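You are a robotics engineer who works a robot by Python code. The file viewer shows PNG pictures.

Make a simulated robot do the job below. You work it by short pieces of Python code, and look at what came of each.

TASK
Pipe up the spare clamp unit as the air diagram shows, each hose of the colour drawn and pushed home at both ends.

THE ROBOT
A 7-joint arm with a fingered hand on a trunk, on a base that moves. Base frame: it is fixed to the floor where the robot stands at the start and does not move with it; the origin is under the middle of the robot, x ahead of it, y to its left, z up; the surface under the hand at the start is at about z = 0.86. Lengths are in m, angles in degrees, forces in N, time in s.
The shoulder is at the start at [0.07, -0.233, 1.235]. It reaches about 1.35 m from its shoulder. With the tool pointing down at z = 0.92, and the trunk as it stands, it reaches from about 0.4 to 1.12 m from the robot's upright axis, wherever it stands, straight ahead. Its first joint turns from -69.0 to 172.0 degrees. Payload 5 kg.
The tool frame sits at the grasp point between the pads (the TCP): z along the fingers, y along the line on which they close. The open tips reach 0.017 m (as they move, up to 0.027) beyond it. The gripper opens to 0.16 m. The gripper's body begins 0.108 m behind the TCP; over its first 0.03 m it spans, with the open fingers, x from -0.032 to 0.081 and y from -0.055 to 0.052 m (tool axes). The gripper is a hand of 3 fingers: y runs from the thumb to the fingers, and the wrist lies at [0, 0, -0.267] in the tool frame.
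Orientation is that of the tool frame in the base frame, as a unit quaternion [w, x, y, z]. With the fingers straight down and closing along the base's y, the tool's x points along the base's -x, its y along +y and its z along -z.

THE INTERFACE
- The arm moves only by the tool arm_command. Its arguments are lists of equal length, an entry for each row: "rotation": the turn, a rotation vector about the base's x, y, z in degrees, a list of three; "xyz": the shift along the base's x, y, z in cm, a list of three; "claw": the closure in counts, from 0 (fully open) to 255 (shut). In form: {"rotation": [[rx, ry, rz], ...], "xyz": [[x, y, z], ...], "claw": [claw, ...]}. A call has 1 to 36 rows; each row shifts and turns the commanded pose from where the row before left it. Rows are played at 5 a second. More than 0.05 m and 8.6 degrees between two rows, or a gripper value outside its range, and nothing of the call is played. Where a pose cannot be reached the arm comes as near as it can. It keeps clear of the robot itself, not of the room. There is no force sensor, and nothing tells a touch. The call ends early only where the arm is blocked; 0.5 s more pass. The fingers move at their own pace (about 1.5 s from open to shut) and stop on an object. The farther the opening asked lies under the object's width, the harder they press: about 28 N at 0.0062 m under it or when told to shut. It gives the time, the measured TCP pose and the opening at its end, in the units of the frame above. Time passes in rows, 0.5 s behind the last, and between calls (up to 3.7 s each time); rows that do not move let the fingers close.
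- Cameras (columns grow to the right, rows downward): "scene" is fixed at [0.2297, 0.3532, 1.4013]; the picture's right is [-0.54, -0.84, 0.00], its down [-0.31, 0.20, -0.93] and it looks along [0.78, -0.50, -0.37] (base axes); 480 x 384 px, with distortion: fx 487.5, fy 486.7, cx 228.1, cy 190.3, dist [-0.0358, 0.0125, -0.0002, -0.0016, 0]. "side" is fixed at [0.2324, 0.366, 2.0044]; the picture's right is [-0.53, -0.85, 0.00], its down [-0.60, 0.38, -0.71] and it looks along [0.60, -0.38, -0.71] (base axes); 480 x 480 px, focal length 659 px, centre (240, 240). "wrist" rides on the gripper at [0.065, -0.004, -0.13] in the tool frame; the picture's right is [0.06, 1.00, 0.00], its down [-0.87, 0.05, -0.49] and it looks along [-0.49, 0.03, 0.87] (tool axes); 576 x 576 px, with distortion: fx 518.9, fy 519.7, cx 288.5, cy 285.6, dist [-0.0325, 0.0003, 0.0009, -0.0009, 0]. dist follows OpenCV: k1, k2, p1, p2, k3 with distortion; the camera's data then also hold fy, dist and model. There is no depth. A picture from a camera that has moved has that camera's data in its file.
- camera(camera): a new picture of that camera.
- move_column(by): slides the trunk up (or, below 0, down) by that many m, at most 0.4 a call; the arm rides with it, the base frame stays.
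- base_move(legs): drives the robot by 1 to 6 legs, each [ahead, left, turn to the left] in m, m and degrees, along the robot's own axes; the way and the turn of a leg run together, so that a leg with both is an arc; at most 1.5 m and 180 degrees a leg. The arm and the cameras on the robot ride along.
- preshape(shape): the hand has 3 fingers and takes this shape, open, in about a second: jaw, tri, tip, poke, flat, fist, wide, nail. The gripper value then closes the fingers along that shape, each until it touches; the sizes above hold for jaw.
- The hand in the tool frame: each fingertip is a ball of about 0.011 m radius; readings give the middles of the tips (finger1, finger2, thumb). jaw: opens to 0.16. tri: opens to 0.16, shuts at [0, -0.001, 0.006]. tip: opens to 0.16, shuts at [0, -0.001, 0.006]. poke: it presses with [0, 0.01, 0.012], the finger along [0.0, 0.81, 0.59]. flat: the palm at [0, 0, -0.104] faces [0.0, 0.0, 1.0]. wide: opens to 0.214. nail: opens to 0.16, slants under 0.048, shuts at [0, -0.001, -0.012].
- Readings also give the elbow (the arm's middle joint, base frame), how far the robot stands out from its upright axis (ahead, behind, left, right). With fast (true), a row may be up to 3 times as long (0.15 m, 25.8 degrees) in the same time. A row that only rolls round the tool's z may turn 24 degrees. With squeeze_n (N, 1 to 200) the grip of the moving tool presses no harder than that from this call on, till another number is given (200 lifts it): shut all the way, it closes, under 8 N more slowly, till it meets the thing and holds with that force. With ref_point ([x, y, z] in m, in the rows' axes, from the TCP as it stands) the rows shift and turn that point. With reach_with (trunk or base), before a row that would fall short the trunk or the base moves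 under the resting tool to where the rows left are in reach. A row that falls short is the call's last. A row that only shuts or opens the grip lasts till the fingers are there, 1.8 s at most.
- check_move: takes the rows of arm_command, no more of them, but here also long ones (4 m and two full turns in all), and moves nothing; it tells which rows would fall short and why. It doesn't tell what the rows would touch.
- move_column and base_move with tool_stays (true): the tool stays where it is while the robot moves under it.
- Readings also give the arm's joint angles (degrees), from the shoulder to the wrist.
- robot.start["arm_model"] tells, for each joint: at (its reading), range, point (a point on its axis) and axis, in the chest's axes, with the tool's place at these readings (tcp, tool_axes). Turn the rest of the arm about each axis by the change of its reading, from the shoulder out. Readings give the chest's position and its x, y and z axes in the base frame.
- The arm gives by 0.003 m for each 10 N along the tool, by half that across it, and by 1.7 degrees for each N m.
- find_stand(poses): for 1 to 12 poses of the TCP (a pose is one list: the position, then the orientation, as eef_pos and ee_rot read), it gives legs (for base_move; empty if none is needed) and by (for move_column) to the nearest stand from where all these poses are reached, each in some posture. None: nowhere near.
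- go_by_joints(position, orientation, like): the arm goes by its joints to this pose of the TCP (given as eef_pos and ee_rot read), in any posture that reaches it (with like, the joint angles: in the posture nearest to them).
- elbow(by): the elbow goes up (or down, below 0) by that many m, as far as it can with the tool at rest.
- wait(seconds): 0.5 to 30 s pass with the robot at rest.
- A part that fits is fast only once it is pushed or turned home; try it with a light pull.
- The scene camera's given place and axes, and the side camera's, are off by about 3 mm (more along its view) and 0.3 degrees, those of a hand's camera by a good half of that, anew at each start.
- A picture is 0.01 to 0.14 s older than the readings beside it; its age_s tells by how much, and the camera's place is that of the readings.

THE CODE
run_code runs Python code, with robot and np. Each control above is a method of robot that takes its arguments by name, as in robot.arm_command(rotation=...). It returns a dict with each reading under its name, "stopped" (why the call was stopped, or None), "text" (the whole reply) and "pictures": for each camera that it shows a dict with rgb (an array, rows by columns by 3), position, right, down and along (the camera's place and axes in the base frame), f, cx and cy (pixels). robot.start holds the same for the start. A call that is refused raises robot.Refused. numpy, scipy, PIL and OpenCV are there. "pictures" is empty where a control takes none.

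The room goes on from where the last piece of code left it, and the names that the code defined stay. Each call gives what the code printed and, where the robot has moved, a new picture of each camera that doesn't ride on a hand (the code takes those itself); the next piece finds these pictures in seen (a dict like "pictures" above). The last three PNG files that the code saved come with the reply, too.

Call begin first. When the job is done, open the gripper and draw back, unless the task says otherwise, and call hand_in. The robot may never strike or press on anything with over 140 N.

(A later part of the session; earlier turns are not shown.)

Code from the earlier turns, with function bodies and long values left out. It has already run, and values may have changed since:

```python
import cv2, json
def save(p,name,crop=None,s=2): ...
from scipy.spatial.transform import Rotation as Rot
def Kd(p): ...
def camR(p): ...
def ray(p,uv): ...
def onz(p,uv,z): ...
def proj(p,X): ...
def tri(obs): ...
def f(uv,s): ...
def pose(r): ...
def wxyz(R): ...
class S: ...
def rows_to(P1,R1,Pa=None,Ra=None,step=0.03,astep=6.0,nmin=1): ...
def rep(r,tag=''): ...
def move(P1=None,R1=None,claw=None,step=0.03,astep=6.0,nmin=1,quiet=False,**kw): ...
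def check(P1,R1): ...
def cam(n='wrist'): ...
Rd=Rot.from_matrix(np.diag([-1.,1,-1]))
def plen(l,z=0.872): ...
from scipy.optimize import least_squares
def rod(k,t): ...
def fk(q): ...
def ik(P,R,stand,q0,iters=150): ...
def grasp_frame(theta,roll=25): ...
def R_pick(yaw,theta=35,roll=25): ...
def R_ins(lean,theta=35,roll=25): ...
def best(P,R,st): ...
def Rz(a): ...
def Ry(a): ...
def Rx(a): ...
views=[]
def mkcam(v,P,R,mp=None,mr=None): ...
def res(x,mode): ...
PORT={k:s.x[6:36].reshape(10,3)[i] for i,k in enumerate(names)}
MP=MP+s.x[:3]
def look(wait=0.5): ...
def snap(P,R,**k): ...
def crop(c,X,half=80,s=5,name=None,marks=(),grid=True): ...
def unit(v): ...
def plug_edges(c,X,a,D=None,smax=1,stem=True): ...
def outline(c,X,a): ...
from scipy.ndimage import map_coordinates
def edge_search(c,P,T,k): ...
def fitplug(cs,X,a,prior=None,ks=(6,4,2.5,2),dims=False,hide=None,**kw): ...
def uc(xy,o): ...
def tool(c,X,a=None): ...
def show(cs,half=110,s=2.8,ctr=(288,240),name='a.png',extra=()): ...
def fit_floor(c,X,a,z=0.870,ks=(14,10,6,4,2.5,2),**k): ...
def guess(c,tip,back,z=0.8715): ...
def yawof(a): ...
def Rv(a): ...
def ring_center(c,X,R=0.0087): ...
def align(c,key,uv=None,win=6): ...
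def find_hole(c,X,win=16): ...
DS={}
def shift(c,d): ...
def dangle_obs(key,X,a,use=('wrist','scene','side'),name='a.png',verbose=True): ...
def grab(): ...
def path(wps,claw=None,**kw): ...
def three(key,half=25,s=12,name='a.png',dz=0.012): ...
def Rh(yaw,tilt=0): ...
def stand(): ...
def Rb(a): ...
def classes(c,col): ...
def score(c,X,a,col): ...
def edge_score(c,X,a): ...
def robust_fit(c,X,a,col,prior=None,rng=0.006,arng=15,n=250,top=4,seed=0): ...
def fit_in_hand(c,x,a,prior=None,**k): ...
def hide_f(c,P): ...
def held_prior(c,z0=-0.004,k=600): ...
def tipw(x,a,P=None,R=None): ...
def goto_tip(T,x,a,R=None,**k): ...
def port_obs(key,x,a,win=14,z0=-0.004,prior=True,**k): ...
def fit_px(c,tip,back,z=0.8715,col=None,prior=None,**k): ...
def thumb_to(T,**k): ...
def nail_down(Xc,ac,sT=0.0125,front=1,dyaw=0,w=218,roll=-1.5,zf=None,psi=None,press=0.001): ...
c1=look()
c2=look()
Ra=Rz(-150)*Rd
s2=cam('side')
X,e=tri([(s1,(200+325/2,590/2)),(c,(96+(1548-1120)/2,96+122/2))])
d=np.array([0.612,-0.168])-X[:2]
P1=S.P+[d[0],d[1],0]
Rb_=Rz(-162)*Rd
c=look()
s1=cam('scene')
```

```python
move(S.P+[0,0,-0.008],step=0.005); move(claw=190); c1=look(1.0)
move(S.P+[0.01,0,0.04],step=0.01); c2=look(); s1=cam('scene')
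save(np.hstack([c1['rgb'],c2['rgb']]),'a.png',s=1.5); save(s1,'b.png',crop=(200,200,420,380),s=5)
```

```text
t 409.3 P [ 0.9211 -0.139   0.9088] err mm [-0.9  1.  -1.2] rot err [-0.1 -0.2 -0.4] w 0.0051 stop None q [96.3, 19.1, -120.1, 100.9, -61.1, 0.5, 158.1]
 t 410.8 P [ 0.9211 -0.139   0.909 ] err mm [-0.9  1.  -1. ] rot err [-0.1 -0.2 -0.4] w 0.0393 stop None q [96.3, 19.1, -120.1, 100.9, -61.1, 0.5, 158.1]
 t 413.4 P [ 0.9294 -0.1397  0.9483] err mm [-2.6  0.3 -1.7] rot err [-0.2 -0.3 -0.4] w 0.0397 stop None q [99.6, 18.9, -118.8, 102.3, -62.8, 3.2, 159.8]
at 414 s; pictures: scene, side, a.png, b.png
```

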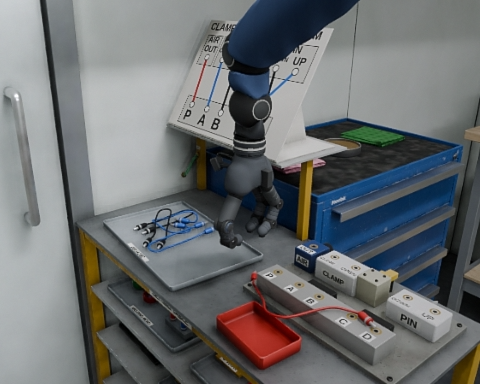

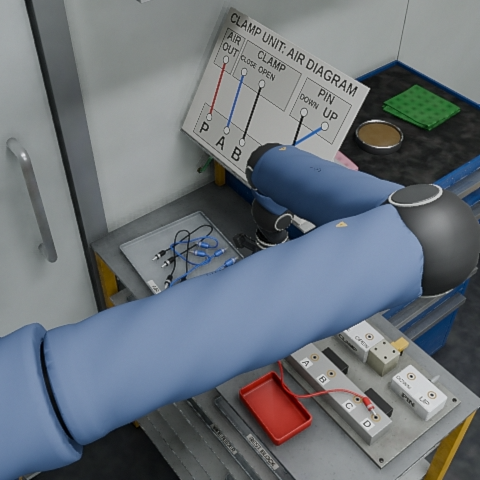

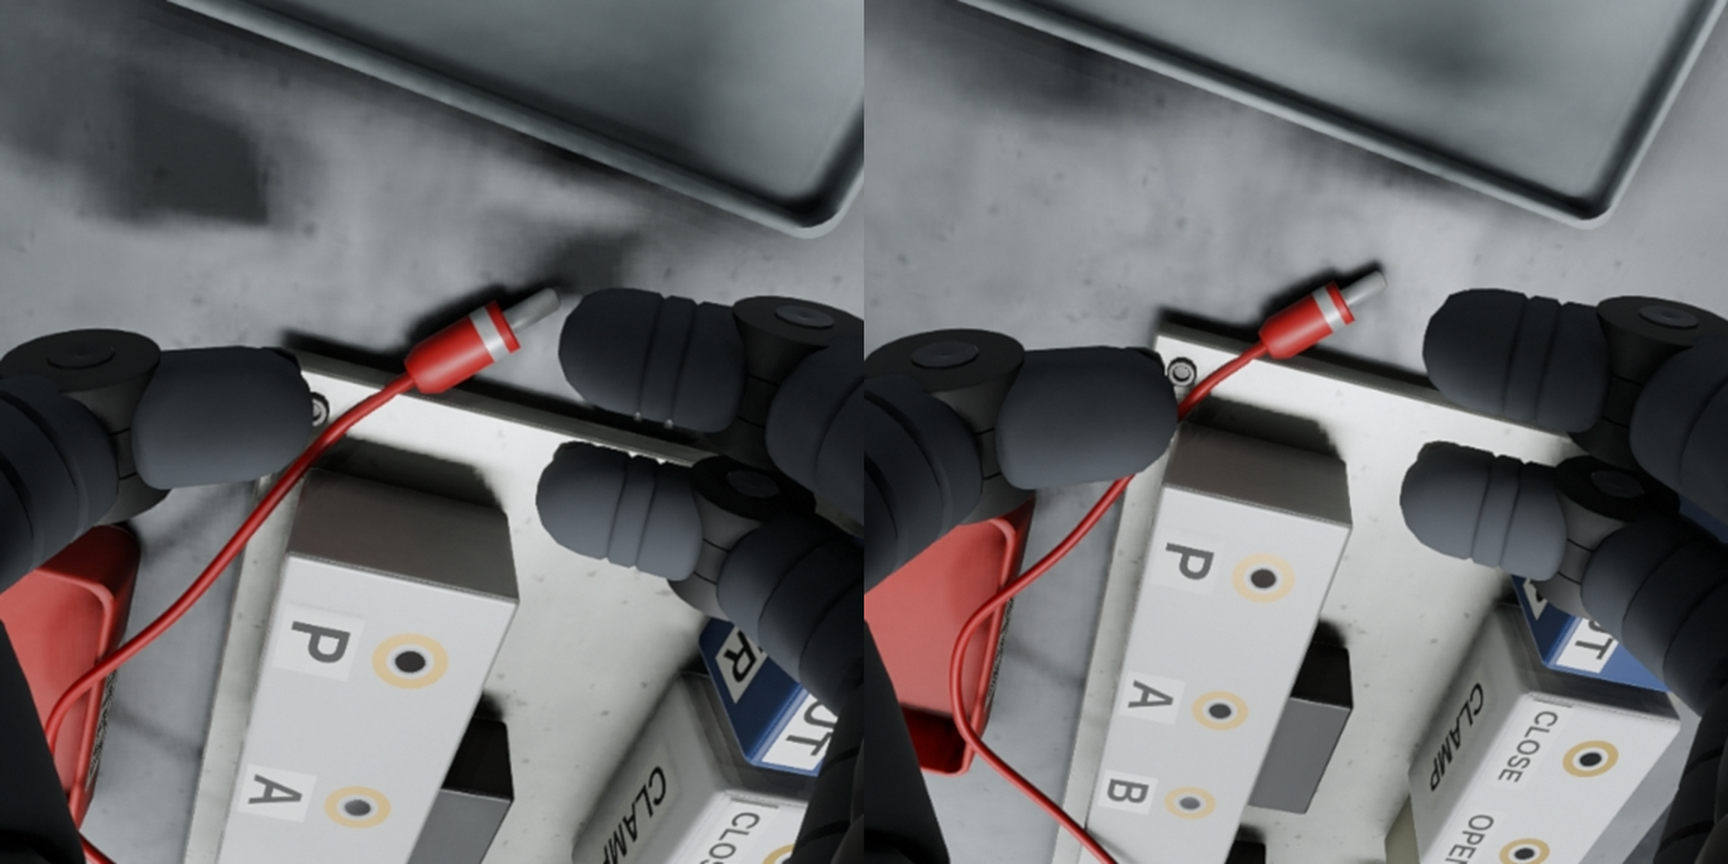

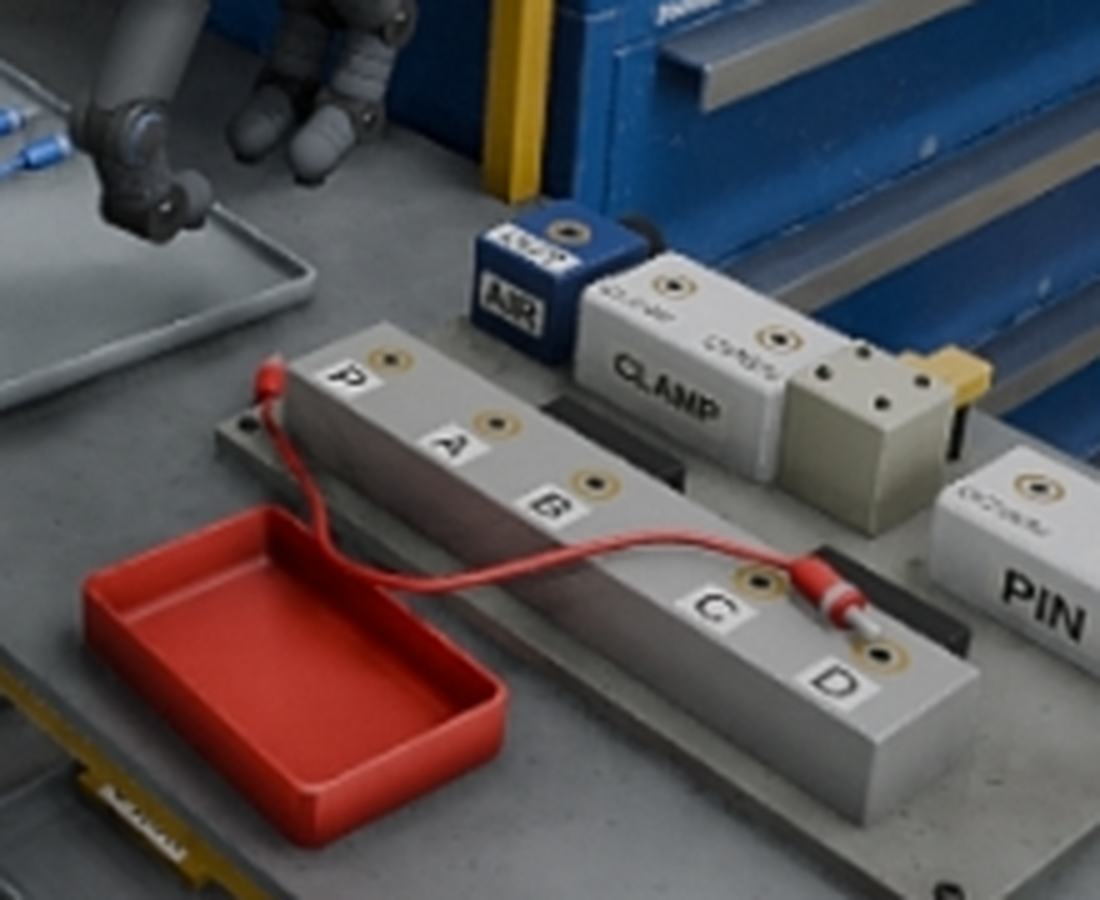

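```python
move(S.P+[0,0,0.04]); move([0.66,-0.18,0.985],Rz(-150)*Rd,claw=200)
v=snap([0.63,-0.18,0.96],S.R); save(v,'a.png',s=2)
```

```text
t 414.7 P [ 0.9303 -0.1399  0.989 ] err mm [-1.7  0.1 -1. ] rot err [-0.2 -0.3 -0.4] w 0.0397 stop None q [102.3, 19.5, -117.6, 103.7, -64.3, 5.5, 160.5]
 t 417.2 P [ 0.6586 -0.1781  0.9843] err mm [-1.4  1.9 -0.7] rot err [ 0.1 -0.3 -0.5] w 0.0343 stop None q [105.5, 43.2, -124.0, 106.3, -64.4, 4.4, 126.4]
 t 418.0 P [ 0.6295 -0.18    0.9577] err mm [-0.5  0.  -2.3] rot err [ 0.1 -0.3 -0.5] w 0.0344 stop None q [103.8, 45.2, -124.9, 105.0, -63.3, 3.0, 123.3]
at 418 s; pictures: scene, side, a.png
```

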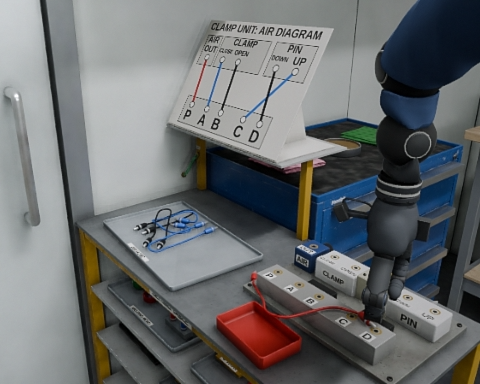

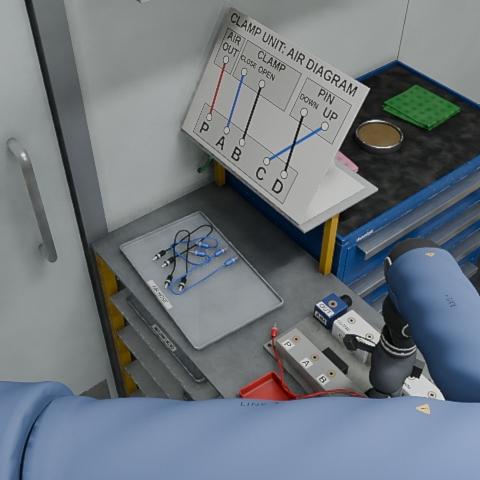

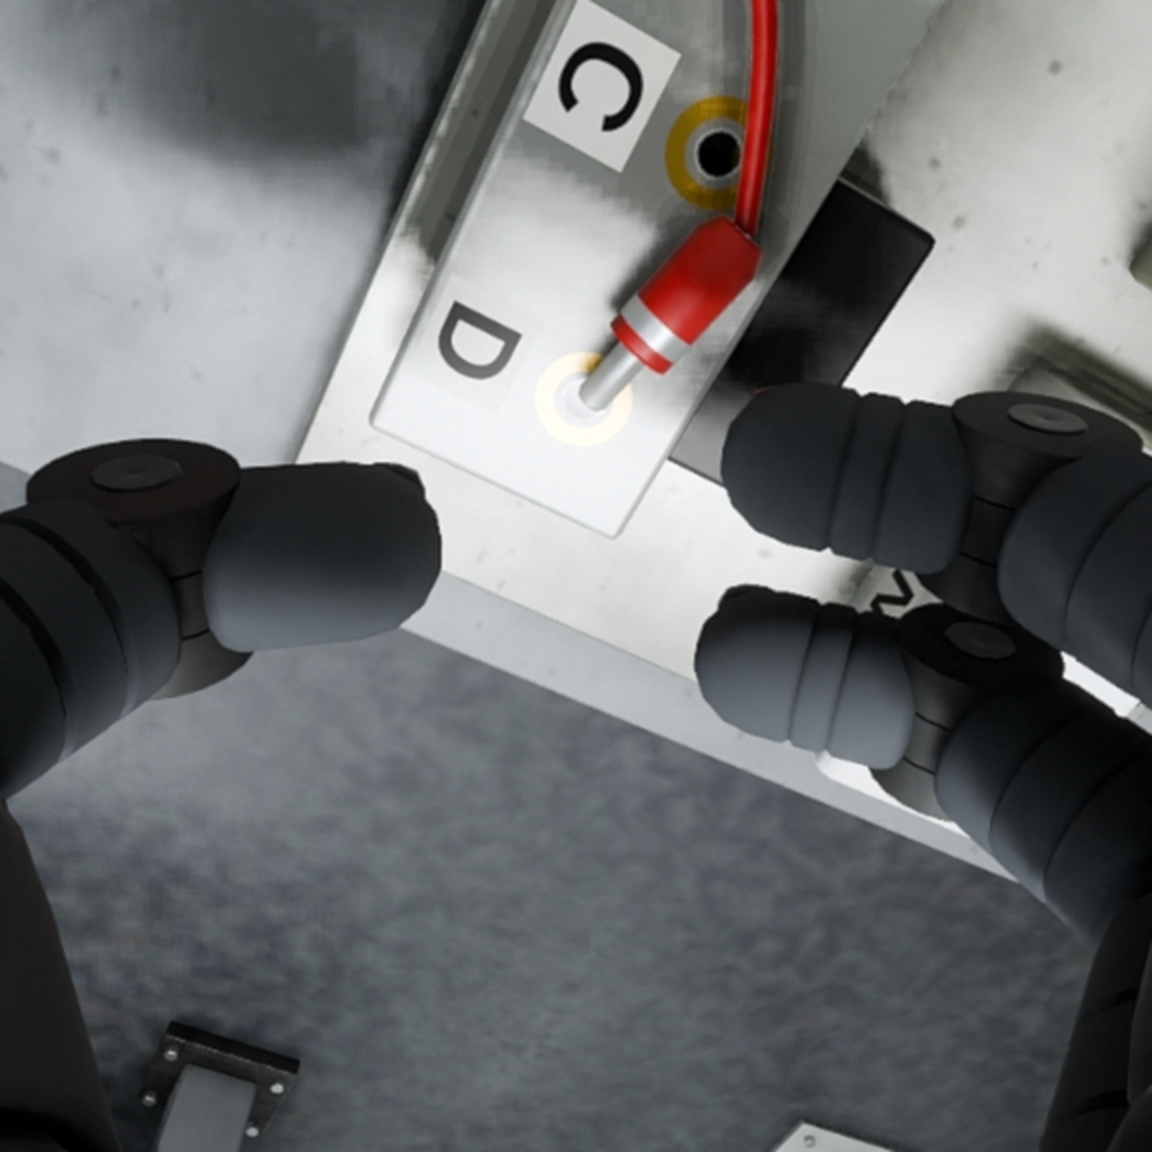

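```python
Xc,ac=fit_px(v,(590/2,402/2),(745/2,232/2),0.9135,prior=lambda X,a:[(X[2]-0.9135)*500,a[2]*10])
def nail_down(Xc,ac,sT=0.0125,front=1,dyaw=0,w=218,roll=-1.5,zf=None,press=0.001,gx=None):
    ah=unit([ac[0],ac[1],0]); R=Rz(yawof(ah)+dyaw-(0 if front==2 else 180))*Rd*Rx(roll)
    gt=np.array([(-0.0075 if dyaw else 0) if gx is None else gx,-0.001,0])
    G=Xc-sT*ah-R.apply(gt); zf=Xc[2]-0.006 if zf is None else zf
    if S.claw!=w: move(claw=w,quiet=True); robot.wait(seconds=1)
    move([G[0],G[1],max(zf+0.04,min(S.P[2],zf+0.08))],R,quiet=True)
    c=snap([G[0],G[1],zf+0.016],R,step=0.012,quiet=True)
    x,a=fit_in_hand(c,*tool(c,Xc,ac),rng=0.004,arng=8,prior=lambda X,a:[(X[2]-Xc[2])*500,(a[2]-ac[2])*10])
    g=x-sT*a-gt; d=S.R.apply([g[0],g[1],0]); d[2]=0; print('corr',d)
    if np.linalg.norm(d)>0.008: show([c],ctr=(288,280)); raise RuntimeError('large correction')
    P=S.P+d; P[2]=zf-press
    move([P[0],P[1],S.P[2]],quiet=True); c0=snap(P,R,step=0.006)
    x,a=fit_in_hand(c0,x-R.inv().apply(P-c['Pc']),a,rng=0.003,arng=6)
    return c0,x,a
c0,x,a=nail_down(Xc,ac,sT=0.0165,front=2,dyaw=22,w=203,zf=0.908)
move(claw=255,squeeze_n=8); c1=look(); print(c1['tips'],c1['w'])
move(S.P+[0,0,0.02],step=0.006); c2=look(); print(c2['tips'],c2['w'])
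for c in (c1,c2): x,a=fit_in_hand(c,x,a,prior=held_prior(c))
show([c0,c1,c2],ctr=(288,300))
```

```text
plug [ 0.6441 -0.1817  0.9143] [-0.9897  0.1427  0.0056] yaw 171.8 score 5.52
plug world [ 0.6462 -0.1819  0.9175] [-0.9906  0.1317 -0.0357] tool [-0.0203 -0.0061  0.0058] [-0.9318 -0.3621  0.0246] score 5.38
corr [ 0.0027 -0.0002  0.    ]
 t 424.3 P [ 0.6694 -0.183   0.9079] err mm [-1.2  0.4  0.9] rot err [ 0.  -0.2 -0.4] w 0.034 stop None q [97.9, 41.9, -122.9, 103.4, -60.9, -1.9, 141.5]
plug world [ 0.651  -0.1814  0.9204] [-0.989   0.1043 -0.1048] tool [-0.0178 -0.0057 -0.0129] [-0.937  -0.3363  0.094 ] score 5.49
 t 427.4 P [ 0.6693 -0.1829  0.9075] err mm [-1.3  0.5  0.5] rot err [ 0.  -0.2 -0.4] w 0.0018 stop None q [97.9, 41.9, -122.9, 103.4, -60.9, -2.0, 141.4]
[[ 0.0159  0.0041 -0.0131]
 [-0.0151  0.0111 -0.0106]
 [ 0.0002 -0.0145 -0.0141]] 0.0
 t 429.1 P [ 0.6693 -0.1823  0.9249] err mm [-1.3  1.1 -2.1] rot err [-0.   0.1 -0.2] w 0.0 stop None q [99.1, 42.3, -122.6, 104.1, -61.7, -1.3, 141.8]
[[ 0.0159  0.0041 -0.0131]
 [-0.0151  0.0111 -0.0106]
 [-0.0001 -0.0147 -0.0134]] 0.0
plug world [ 0.6462 -0.1804  0.9118] [-0.9836  0.1793 -0.017 ] tool [-0.022  -0.0081 -0.0046] [-0.9135 -0.4068  0.0055] score 4.66
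plug world [ 0.6465 -0.1801  0.9297] [-0.9815  0.1904 -0.0216] tool [-0.0217 -0.0081 -0.0044] [-0.9084 -0.4179  0.0103] score 4.58
at 430 s; pictures: scene, side, a.png
```

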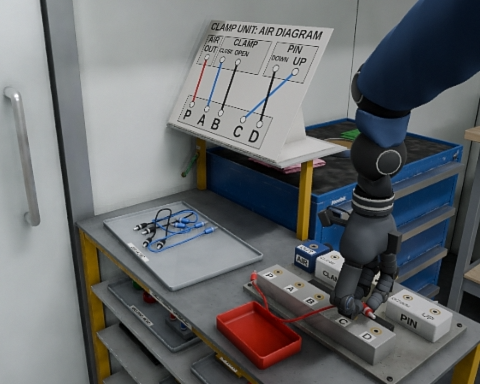

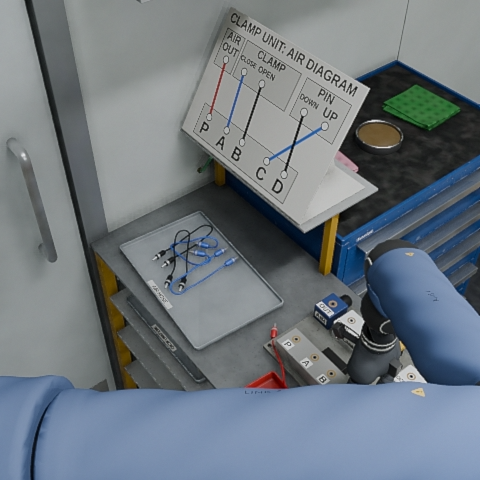

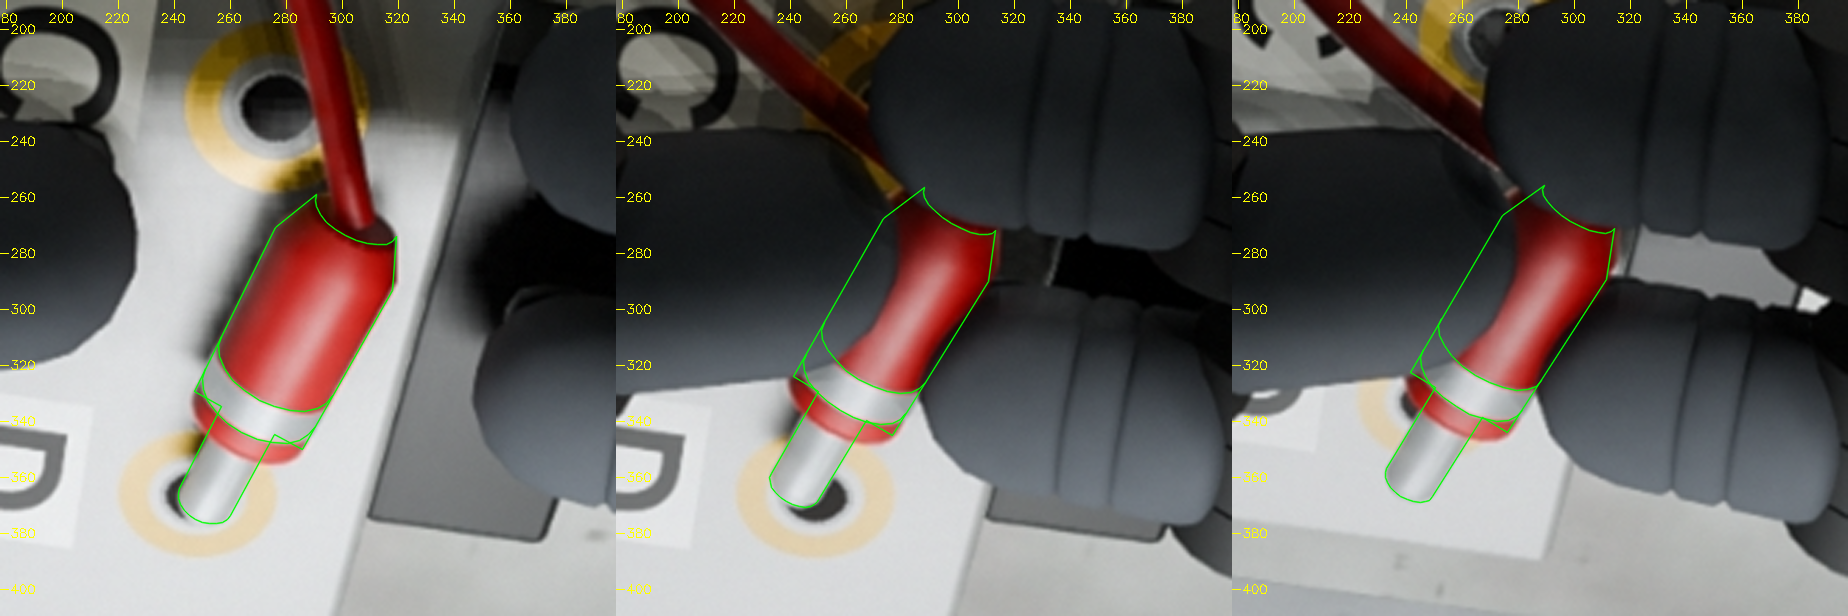

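```python
path([([0.72,-0.15,1.0],None,0.012),([0.82,-0.12,1.14],None,0.012),([0.88,-0.10,1.22],Rz(-140)*Rd,0.012)])
c1=look(); x,a=fit_in_hand(c1,x,a,prior=held_prior(c1,k=1200),rng=0.003)
path([([0.97,-0.11,1.22],None,0.01)]); robot.wait(seconds=1)
c2=look(); x,a=fit_in_hand(c2,x,a,prior=held_prior(c2,k=1200),rng=0.003); print(c2['tips'])
show([c1,c2],ctr=(288,288),half=280,s=1.6)
```

```text
t 436.4 P [ 0.8808 -0.0989  1.218 ] err mm [ 0.8  1.1 -2. ] rot err [-0.1 -0.3 -0.1] w 0.0 stop None q [120.1, 26.9, -111.8, 114.4, -71.8, 20.9, 141.4]
plug world [ 0.8588 -0.1071  1.2232] [-0.9737 -0.2269  0.0197] tool [-0.0215 -0.0083 -0.0046] [-0.8929 -0.4497 -0.0243] score 4.45
 t 443.0 P [ 0.9691 -0.1086  1.2179] err mm [-0.9  1.4 -2.1] rot err [ 0.  -0.4 -0.4] w 0.0 stop None q [118.7, 18.2, -110.3, 107.9, -71.1, 22.3, 144.3]
plug world [ 0.9475 -0.1173  1.2235] [-0.9741 -0.225   0.0238] tool [-0.0214 -0.0083 -0.0048] [-0.892  -0.4512 -0.0286] score 4.54
[[ 0.0153  0.0027 -0.0131]
 [-0.0151  0.0111 -0.0106]
 [-0.0001 -0.0147 -0.0134]]
at 445 s; pictures: scene, side, a.png
```

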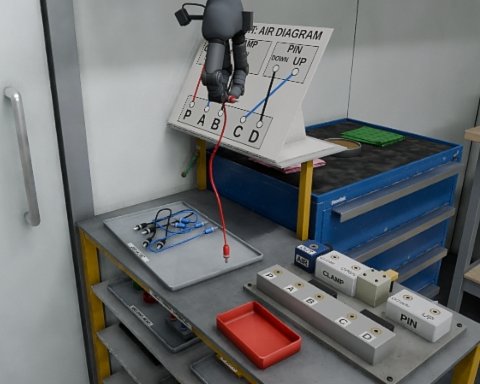

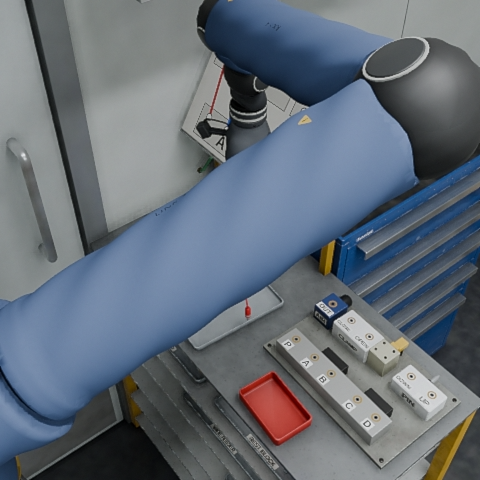

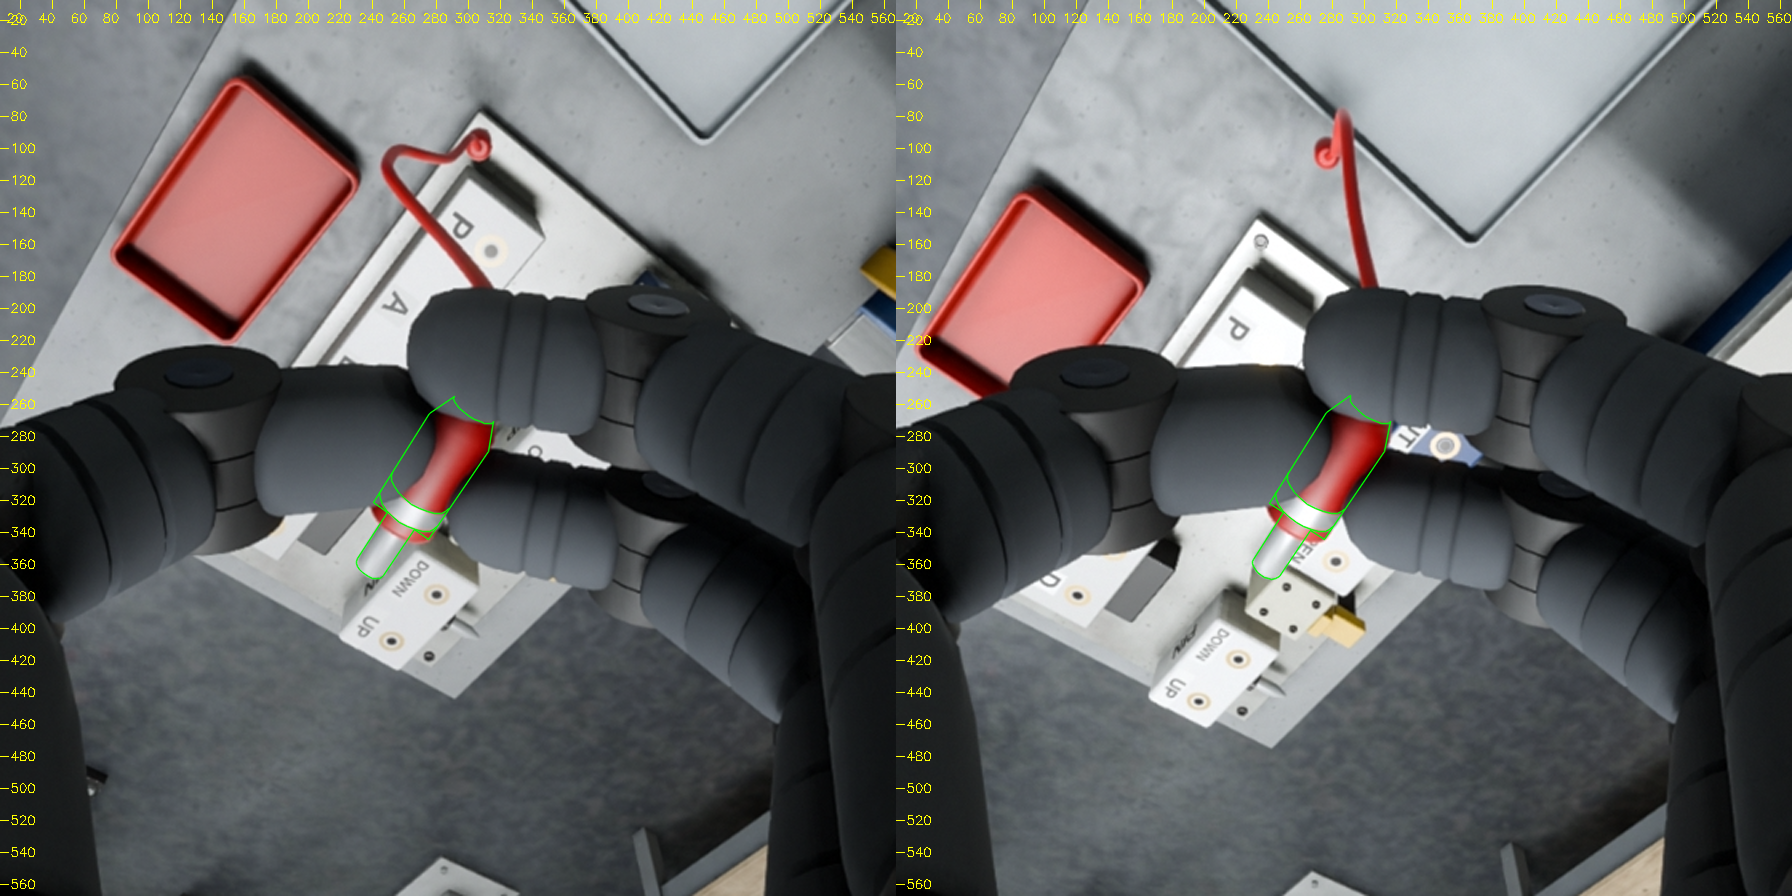

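```python
def align_rot(u,v):
    u=unit(u);v=unit(v);k=np.cross(u,v);s_=np.linalg.norm(k)
    return Rot.identity() if s_<1e-9 else Rot.from_rotvec(k/s_*np.arctan2(s_,u@v))
def R_level(yaw,a,tilt=0):
    ap=unit([a[0],a[1],0]); return Rh(yaw,tilt)*align_rot(ap,[-1,0,0])
path([([1.03,-0.10,1.21],None,0.01),([1.03,-0.10,1.15],None,0.008),([0.99,-0.09,1.06],None,0.012),([0.92,-0.09,1.02],None,0.012)])
R1=R_level(-75,a); print(R1.apply(a),check([0.89,-0.11,1.01],R1))
b=best(PORT['P']+[0,0,0.03],R1,stand()); print(np.round(b[0]),b[2],b[3][3],b[3][5])
```

```text
t 453.7 P [ 0.9209 -0.0899  1.0191] err mm [ 0.9  0.1 -0.9] rot err [-0.1 -0.4 -0.4] w 0.0 stop None q [106.2, 20.5, -119.1, 111.9, -62.7, 5.4, 144.5]
[-0.0074  0.0276 -0.9996] every row is in reach
fingertips at the last pose, as now bent (base frame): [[0.891, -0.095, 1.023], [0.872, -0.102, 1.0], [0.9, -0.093, 1.002]]
[  8.  34. -58. 113.  48. -17.  82.] 30.96385055738827 [0.3751 0.3745 0.9664] [0.7826 0.0972 0.9376]
at 454 s; pictures: scene, side
```

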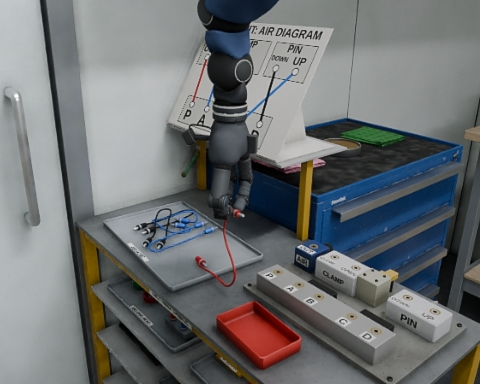

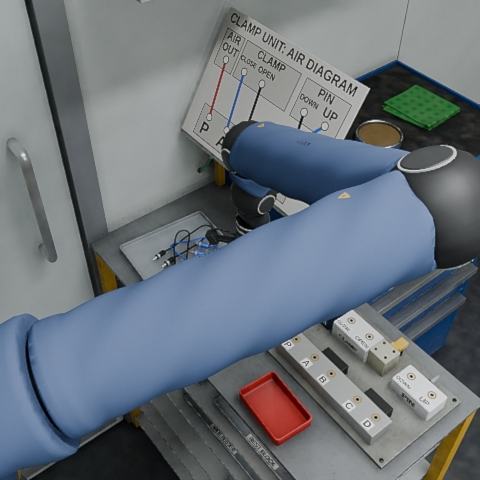

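```python
move([0.89,-0.11,1.01],R1,astep=5); print(S.last['elbow'])
goto_tip(PORT['P']+[0,0,0.04],x,a,step=0.01)
goto_tip(PORT['P']+[0,0,0.016],x,a,step=0.006); print(S.last['elbow'])
def held_prior(c,z0=-0.0042,k=1200,gx=-0.0075):
    def pr(X,a):
        x,b=tool(c,X,a); g=x-b*((x[0]-gx)/b[0]) if abs(b[0])>0.3 else x
        return [(g[2]-z0)*k,(g[1]+0.001)*300]
    return pr
c1,x,a,e=port_obs('P',x,a,rng=0.003,z0=-0.0042)
sd=shift(cam('side'),DS['side']['P'])
X,A=c1['fit']
save(np.hstack([crop(c1,(260,350),110,4,marks=outline(c1,X,A)+[c1['H']]),crop(sd,PORT['P'],55,8,marks=outline(sd,X,A)+[PORT['P']])]),'a.png',s=1)
```

```text
t 459.0 P [ 0.8873 -0.109   1.0083] err mm [-2.7  1.  -1.7] rot err [ 0.1 -0.6 -0.2] w 0.0 stop None q [31.5, 36.7, -92.1, 122.2, 78.3, -28.8, 74.1]
[0.3764, 0.2154, 1.0322]
 t 460.9 P [ 0.8542 -0.1636  0.9821] err mm [-1.   1.3 -1.3] rot err [-0.  -0.5 -0.4] w 0.0 stop None q [28.2, 40.1, -83.2, 116.5, 66.4, -27.0, 84.2]
 t 462.3 P [ 0.8541 -0.1646  0.9586] err mm [-1.1  0.3 -0.8] rot err [-0.  -0.5 -0.4] w 0.0 stop None q [27.8, 39.7, -84.1, 114.1, 66.5, -25.5, 86.0]
[0.3489, 0.2425, 1.0341]
plug world [ 0.8515 -0.1605  0.9367] [ 0.0317  0.053  -0.9981] tool [-0.0204 -0.0088 -0.0049] [-0.8729 -0.4857 -0.0455] score 3.93
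hole [ 0.8535 -0.1626  0.9075] vs model [ 1.8 -2.2  0. ] tip-hole mm [-1.5  2.8 16.2] in tool [14.1  7.9 -3.1]
at 463 s; pictures: scene, side, a.png
```

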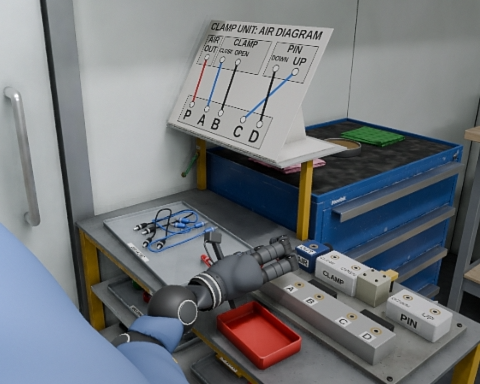

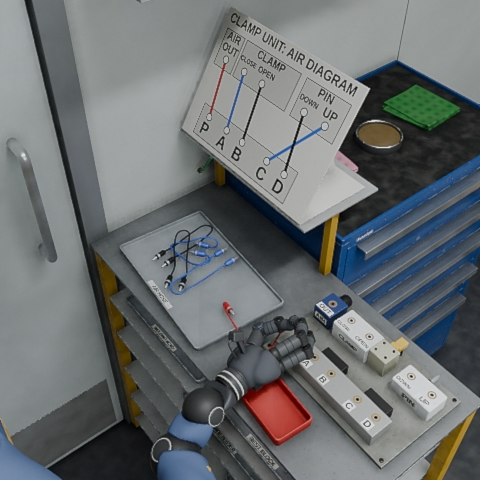

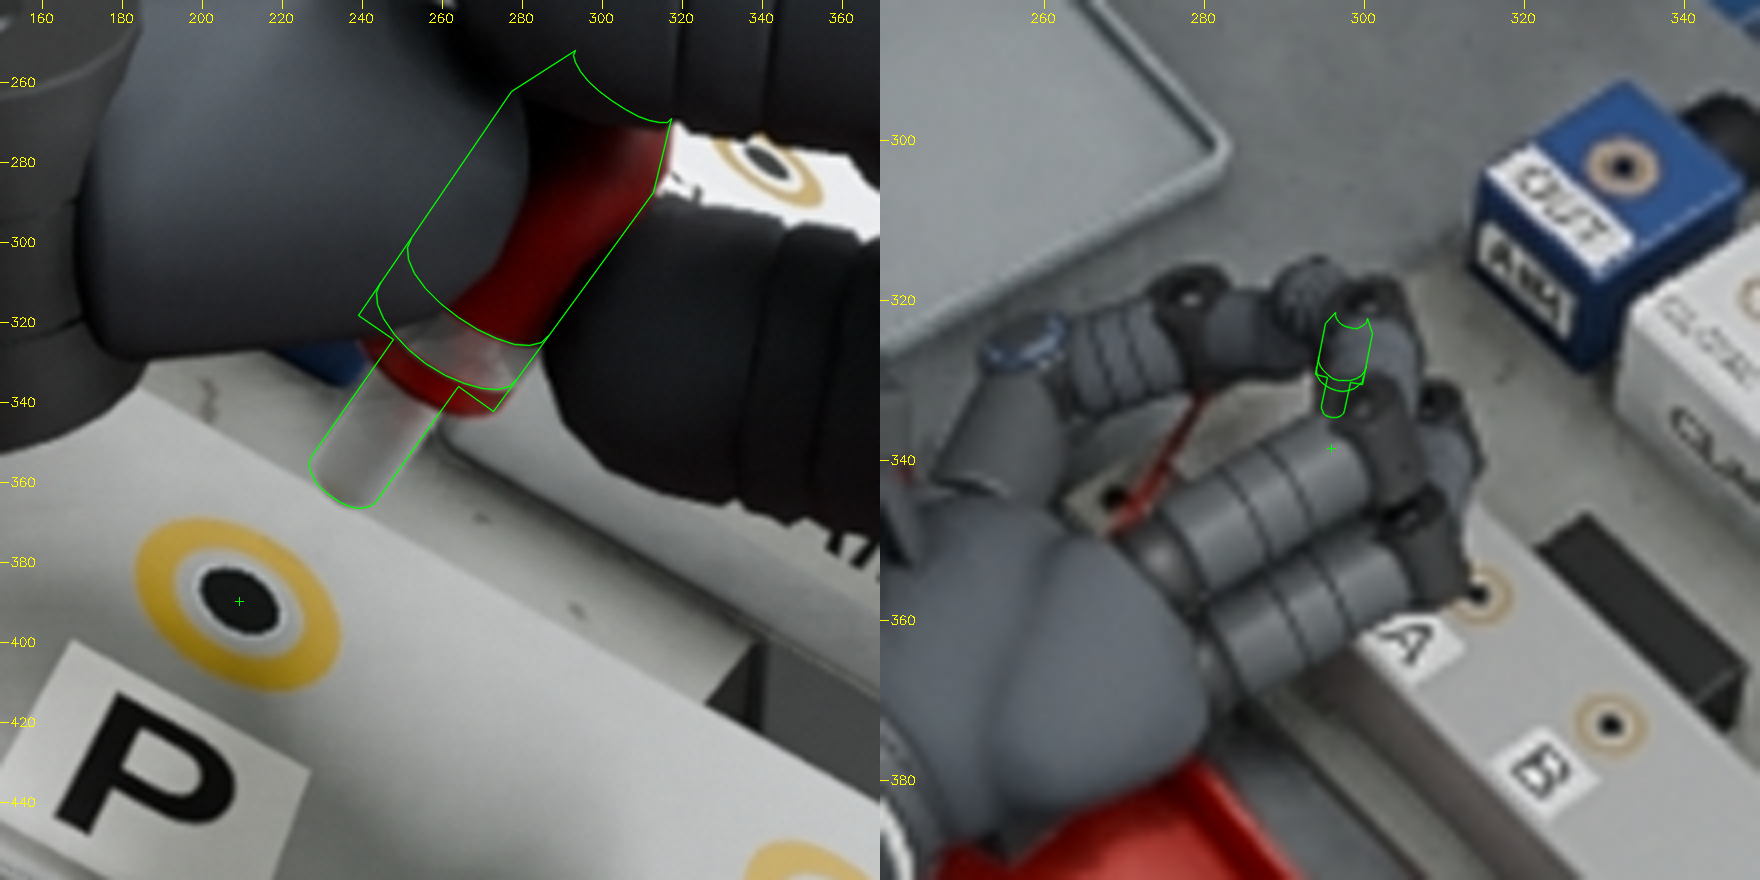

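```python
RING=[0.0088,0.0033]
def yellow(c):
    if 'yl' not in c:
        im=np.asarray(c['rgb']).astype(np.float32); r,g,b=im[...,0],im[...,1],im[...,2]
        c['yl']=np.clip((np.minimum(r,g*1.25)-b)/(r+20)/0.12,0,1)*(g>0.55*r)
    return c['yl']
def circ(X,R,n=24):
    t=np.arange(n)*2*np.pi/n; return X+R*np.c_[np.cos(t),np.sin(t),0*t],np.c_[-np.sin(t),np.cos(t),0*t]
def localize(c,keys=None,radii=False,verbose=True):
    """correct the camera's place from the port rings; returns corrected picture dict (tool pose moved with it)"""
    Y=yellow(c); H,W=Y.shape; use=[]
    for k in keys or PORT:
        if (PORT[k]-c['position'])@np.array(c['along'])<0.05: continue
        u0=proj(c,PORT[k])
        if not(0<u0[0]<W and 0<u0[1]<H): continue
        use.append(k)
    def ycov(c2,k):
        P,_=circ(PORT[k],0.007); uv=proj(c2,P); y=map_coordinates(Y,[uv[:,1],uv[:,0]],order=1,cval=0)
        P,_=circ(PORT[k],0.0102); uv=proj(c2,P); y2=map_coordinates(Y,[uv[:,1],uv[:,0]],order=1,cval=0)
        P,_=circ(PORT[k],0.004); uv=proj(c2,P); y3=map_coordinates(Y,[uv[:,1],uv[:,0]],order=1,cval=0)
        return np.clip(y-y2-y3,0,1)
    def moved(d,rv=None):
        c2=dict(c); c2['position']=c['position']+d
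        if rv is not None:
            M=(Rot.from_rotvec(rv)*Rot.from_matrix(camR(c))).as_matrix(); c2.update(right=M[:,0],down=M[:,1],along=M[:,2])
        return c2
    if 'fl' not in c: c['fl']=cv2.GaussianBlur(np.asarray(c['rgb']).astype(np.float32),(0,0),0.6)
    g=np.arange(-5,5.1,1)*1e-3; cand=[np.array(c['right'])*i+np.array(c['down'])*j for i in g for j in g]
    d=max(cand,key=lambda d:sum(ycov(moved(d),k).sum() for k in use)); rv=np.zeros(3); RR=list(RING)
    for kk in (4,2.5,1.5):
        c2=moved(d,rv); tg=[]
        for k in use:
            cov=ycov(c2,k)
            if cov.mean()<0.2: continue
            vis=(cov>0.4)
            for j,R_ in enumerate(RR):
                if j==1 and cov.mean()<0.6: continue
                P,T=circ(PORT[k],R_); q,n,w=edge_search(c2,P,T,kk); tg.append((k,j,q,n,w*vis))
        if not tg: print('no ring seen'); return c
        def rs(x):
            c3=moved(x[:3]*1e-3,x[3:6]*1e-3); o=[]
            for k,j,q,n,w in tg:
                P,_=circ(PORT[k],RING[j]+(x[6+j]*1e-3 if radii else 0)); o.append(((proj(c3,P)-q)*n).sum(1)*w*0.6)
            return np.concatenate(o+[x[:3]/1.5,x[3:6]/3.0,x[6:]*0.1])
        so=least_squares(rs,np.r_[d*1e3,rv*1e3,0,0],loss='soft_l1',f_scale=0.7); d=so.x[:3]*1e-3; rv=so.x[3:6]*1e-3
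        if radii: RR=[RING[j]+so.x[6+j]*1e-3 for j in (0,1)]
    c2=moved(d,rv)
    if 'P' in c:
        c2['R']=Rot.from_rotvec(rv)*c['R']; c2['P']=c2['position']-c2['R'].apply(MP)
        if 'ft' in c: c2['fit']=(c2['P']+c2['R'].apply(c['ft'][0]),c2['R'].apply(c['ft'][1]))
    c2['used']=sorted(set(t[0] for t in tg))
    if verbose: print('localize',c2['used'],'d mm',np.round(d*1e3,1),'rot',np.round(np.degrees(rv),2),'res',round(np.median(np.abs(so.fun)),2),RR if radii else '')
    return c2
for v_ in views[1:4]: localize(v_,radii=True)
localize(v,radii=True)
c1l=localize(c1,radii=True)
X,A=c1l['fit']; print((X+0.013*A-PORT['P'])*1000)
crop(c1l,(288,288),288,1.8,'a.png',marks=[np.vstack([circ(PORT[k],0.0088)[0]]) for k in c1l['used']]);
```

```text
localize ['A', 'B', 'C', 'CLOSE', 'D', 'DOWN', 'OPEN', 'OUT', 'P', 'UP'] d mm [-0.2  0.4  0.1] rot [-0.01 -0.04 -0.12] res 0.01 [np.float64(0.008803237529292287), np.float64(0.003345090957762657)]
localize ['A', 'B', 'CLOSE', 'OPEN', 'OUT', 'P'] d mm [0.8 0.3 0. ] rot [ 0.03 -0.02 -0.12] res 0.02 [np.float64(0.00883108703399384), np.float64(0.0033559855547015804)]
localize ['A', 'B', 'C', 'CLOSE', 'OPEN', 'OUT', 'P'] d mm [-0.6  1.3 -0.7] rot [ 0.03  0.02 -0.21] res 0.01 [np.float64(0.008850008503984774), np.float64(0.0033586432036498822)]
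localize ['C', 'D'] d mm [-0.6 -1.2  0.1] rot [-0.03  0.02 -0.01] res 0.0 [np.float64(0.008902673483415509), np.float64(0.0033)]
localize ['A', 'B', 'CLOSE', 'OUT', 'P'] d mm [-2.   1.  -1.7] rot [-0.17 -0.34 -0.2 ] res 0.08 [np.float64(0.00880968236771442), np.float64(0.00333066408860916)]
[-1.6092  1.3454 14.8736]
at 463 s; pictures: a.png
```

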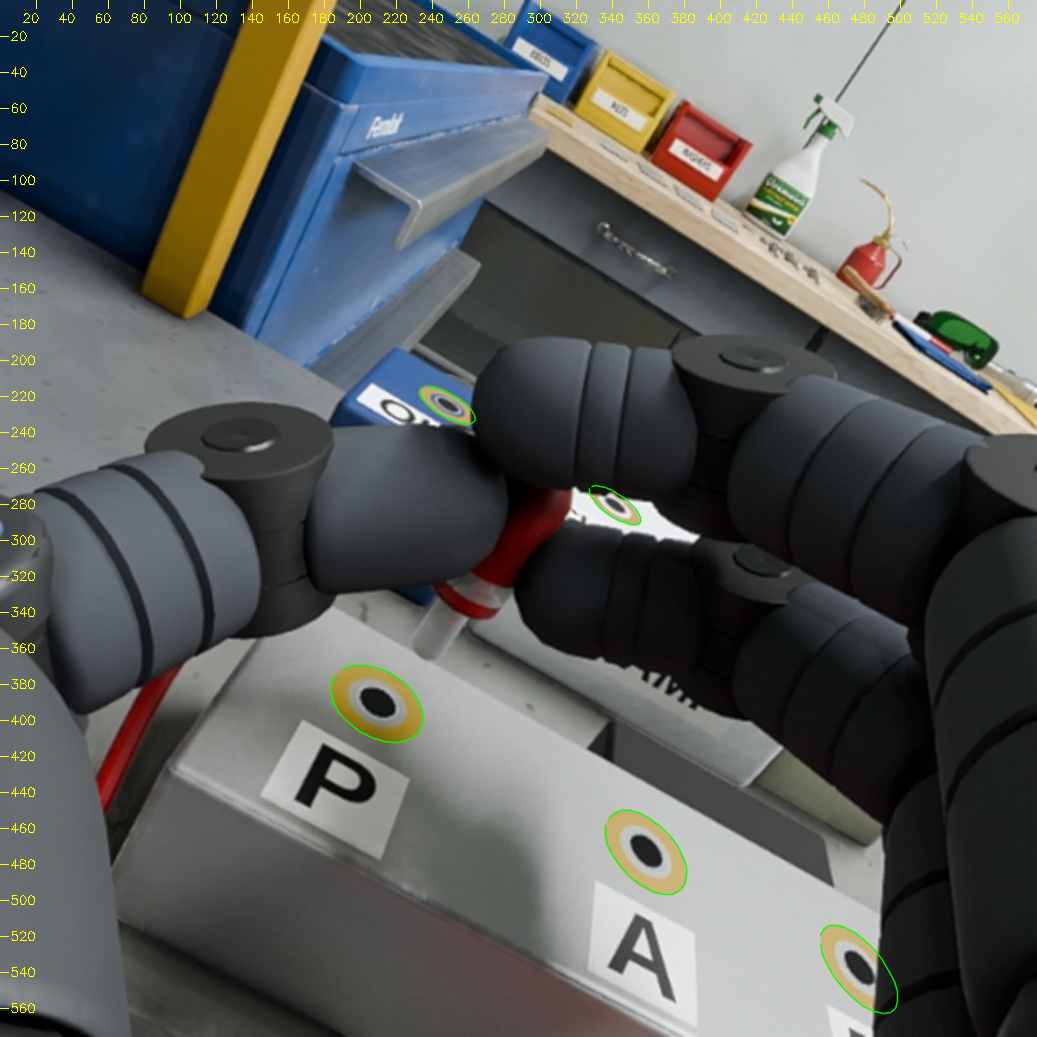

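```python
RING=[0.00883,0.00335]
def port_obs(key,x,a,prior=held_prior,fit=True,**k):
    c=look()
    if fit: x,a=fit_in_hand(c,x,a,prior=prior(c) if prior else None,rng=k.pop('rng',0.002),arng=k.pop('arng',6),**k)
    else: c['ft']=(x,a)
    c=localize(c); X,A=c['fit']; e=X+0.013*A-PORT[key]
    print('tip-hole mm',np.round(e*1000,1),'axis',A); return c,x,a,e
def shift_tip(d,x,a,R=None,**k):
    return goto_tip(tipw(x,a)+np.array(d),x,a,R,**k)
X,A=c1l['fit']; e=X+0.013*A-PORT['P']
shift_tip([-e[0],-e[1],0.003-e[2]],x,a,R_level(-75,a),step=0.004)
c2,x,a,e=port_obs('P',x,a)
def showp(cs,key,ctr=None,half=70,s=4.5,name='a.png'):
    save(np.hstack([crop(c,PORT[key]+[0,0,0.008] if ctr is None else ctr,half,s,marks=outline(c,*c['fit'])+[PORT[key]]) for c in cs]),name,s=1)
showp([c2],'P',s=6)
```

```text
t 464.4 P [ 0.856  -0.1654  0.9458] err mm [-2.1  0.4 -1.7] rot err [-0.2 -0.7 -0.3] w 0.0 stop None q [27.4, 39.1, -84.3, 112.4, 66.5, -24.4, 84.6]
plug world [ 0.8531 -0.162   0.9242] [-0.0104  0.0093 -0.9999] tool [-0.0206 -0.0087 -0.0043] [-0.88   -0.4746 -0.0164] score 3.78
localize ['A', 'B', 'P'] d mm [-2.   0.3 -1.6] rot [ 0.04 -0.13 -0.13] res 0.02 
tip-hole mm [-0.8 -1.1  2. ] axis [-0.008   0.01   -0.9999]
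at 465 s; pictures: scene, side, a.png
```

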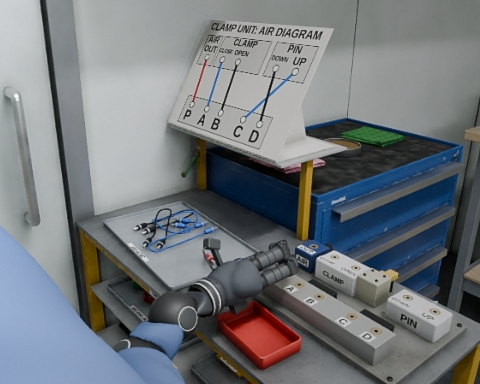

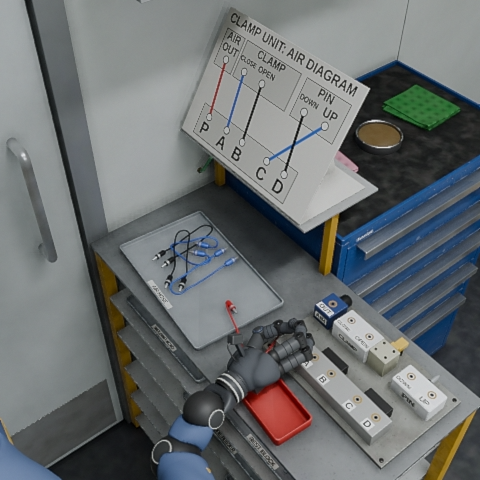

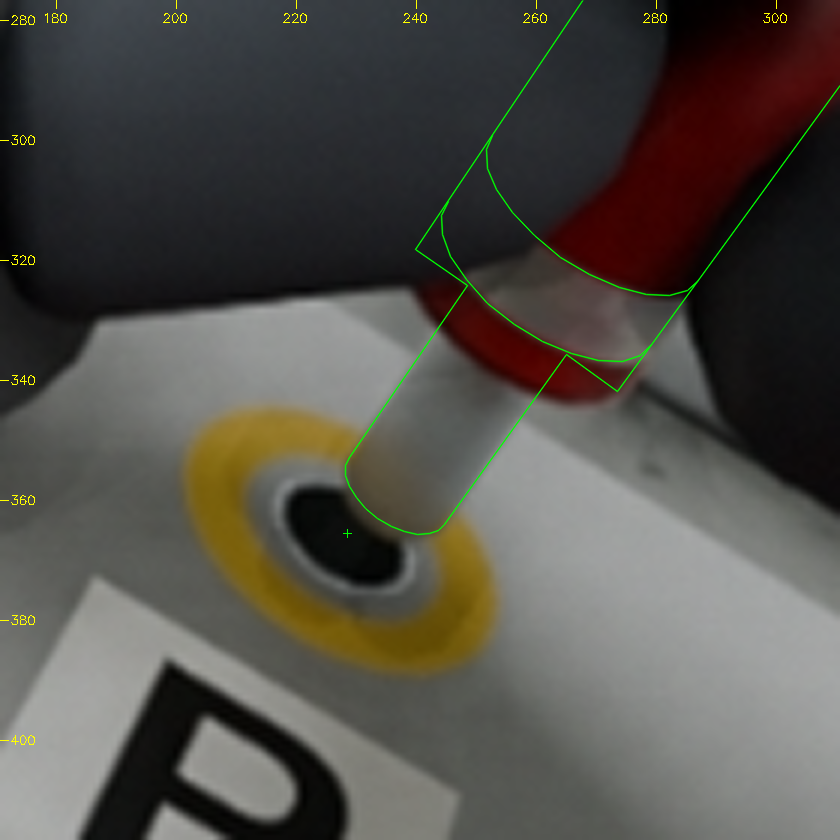

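```python
move(S.P+[-e[0],-e[1],0]); cs=[]
for dz in (0.003,0.003,0.002):
    move(S.P+[0,0,-dz],step=0.0015,quiet=True); c,x2,a2,e=port_obs('P',x,a,fit=False); cs.append(c); print(c['tips'].ravel(),S.last['eef_pos'])
showp(cs,'P',s=4.5)
```

```text
t 465.5 P [ 0.8564 -0.1637  0.9479] err mm [-2.6  1.   0.4] rot err [-0.2 -0.7 -0.3] w 0.0 stop None q [27.3, 39.0, -84.3, 112.6, 66.6, -24.5, 84.3]
localize ['A', 'B', 'P'] d mm [-2.1  0.4 -1.6] rot [ 0.04 -0.06 -0.08] res 0.01 
tip-hole mm [ 0.7  0.8 -0.8] axis [-0.0098  0.0104 -0.9999]
[ 0.0153  0.0027 -0.0131 -0.015   0.0098 -0.0108 -0.0001 -0.0147 -0.0134] [0.8578, -0.1631, 0.9434]
localize ['A', 'P'] d mm [-1.6  0.2 -1. ] rot [ 0.03 -0.03 -0.06] res 0.01 
tip-hole mm [ 1.  -0.3 -2.3] axis [-0.0098  0.0104 -0.9999]
[ 0.0153  0.0027 -0.0131 -0.015   0.0098 -0.0108 -0.0002 -0.0138 -0.013 ] [0.8575, -0.1644, 0.942]
localize ['A', 'P'] d mm [-1.8  0.1 -1.1] rot [ 0.02 -0.03 -0.05] res 0.01 
tip-hole mm [ 1.  -0.2 -3.8] axis [-0.0097  0.01   -0.9999]
[ 0.0152  0.001  -0.0133 -0.0149  0.0105 -0.0096  0.0002 -0.0133 -0.0132] [0.8577, -0.1641, 0.9403]
at 469 s; pictures: scene, side, a.png
```

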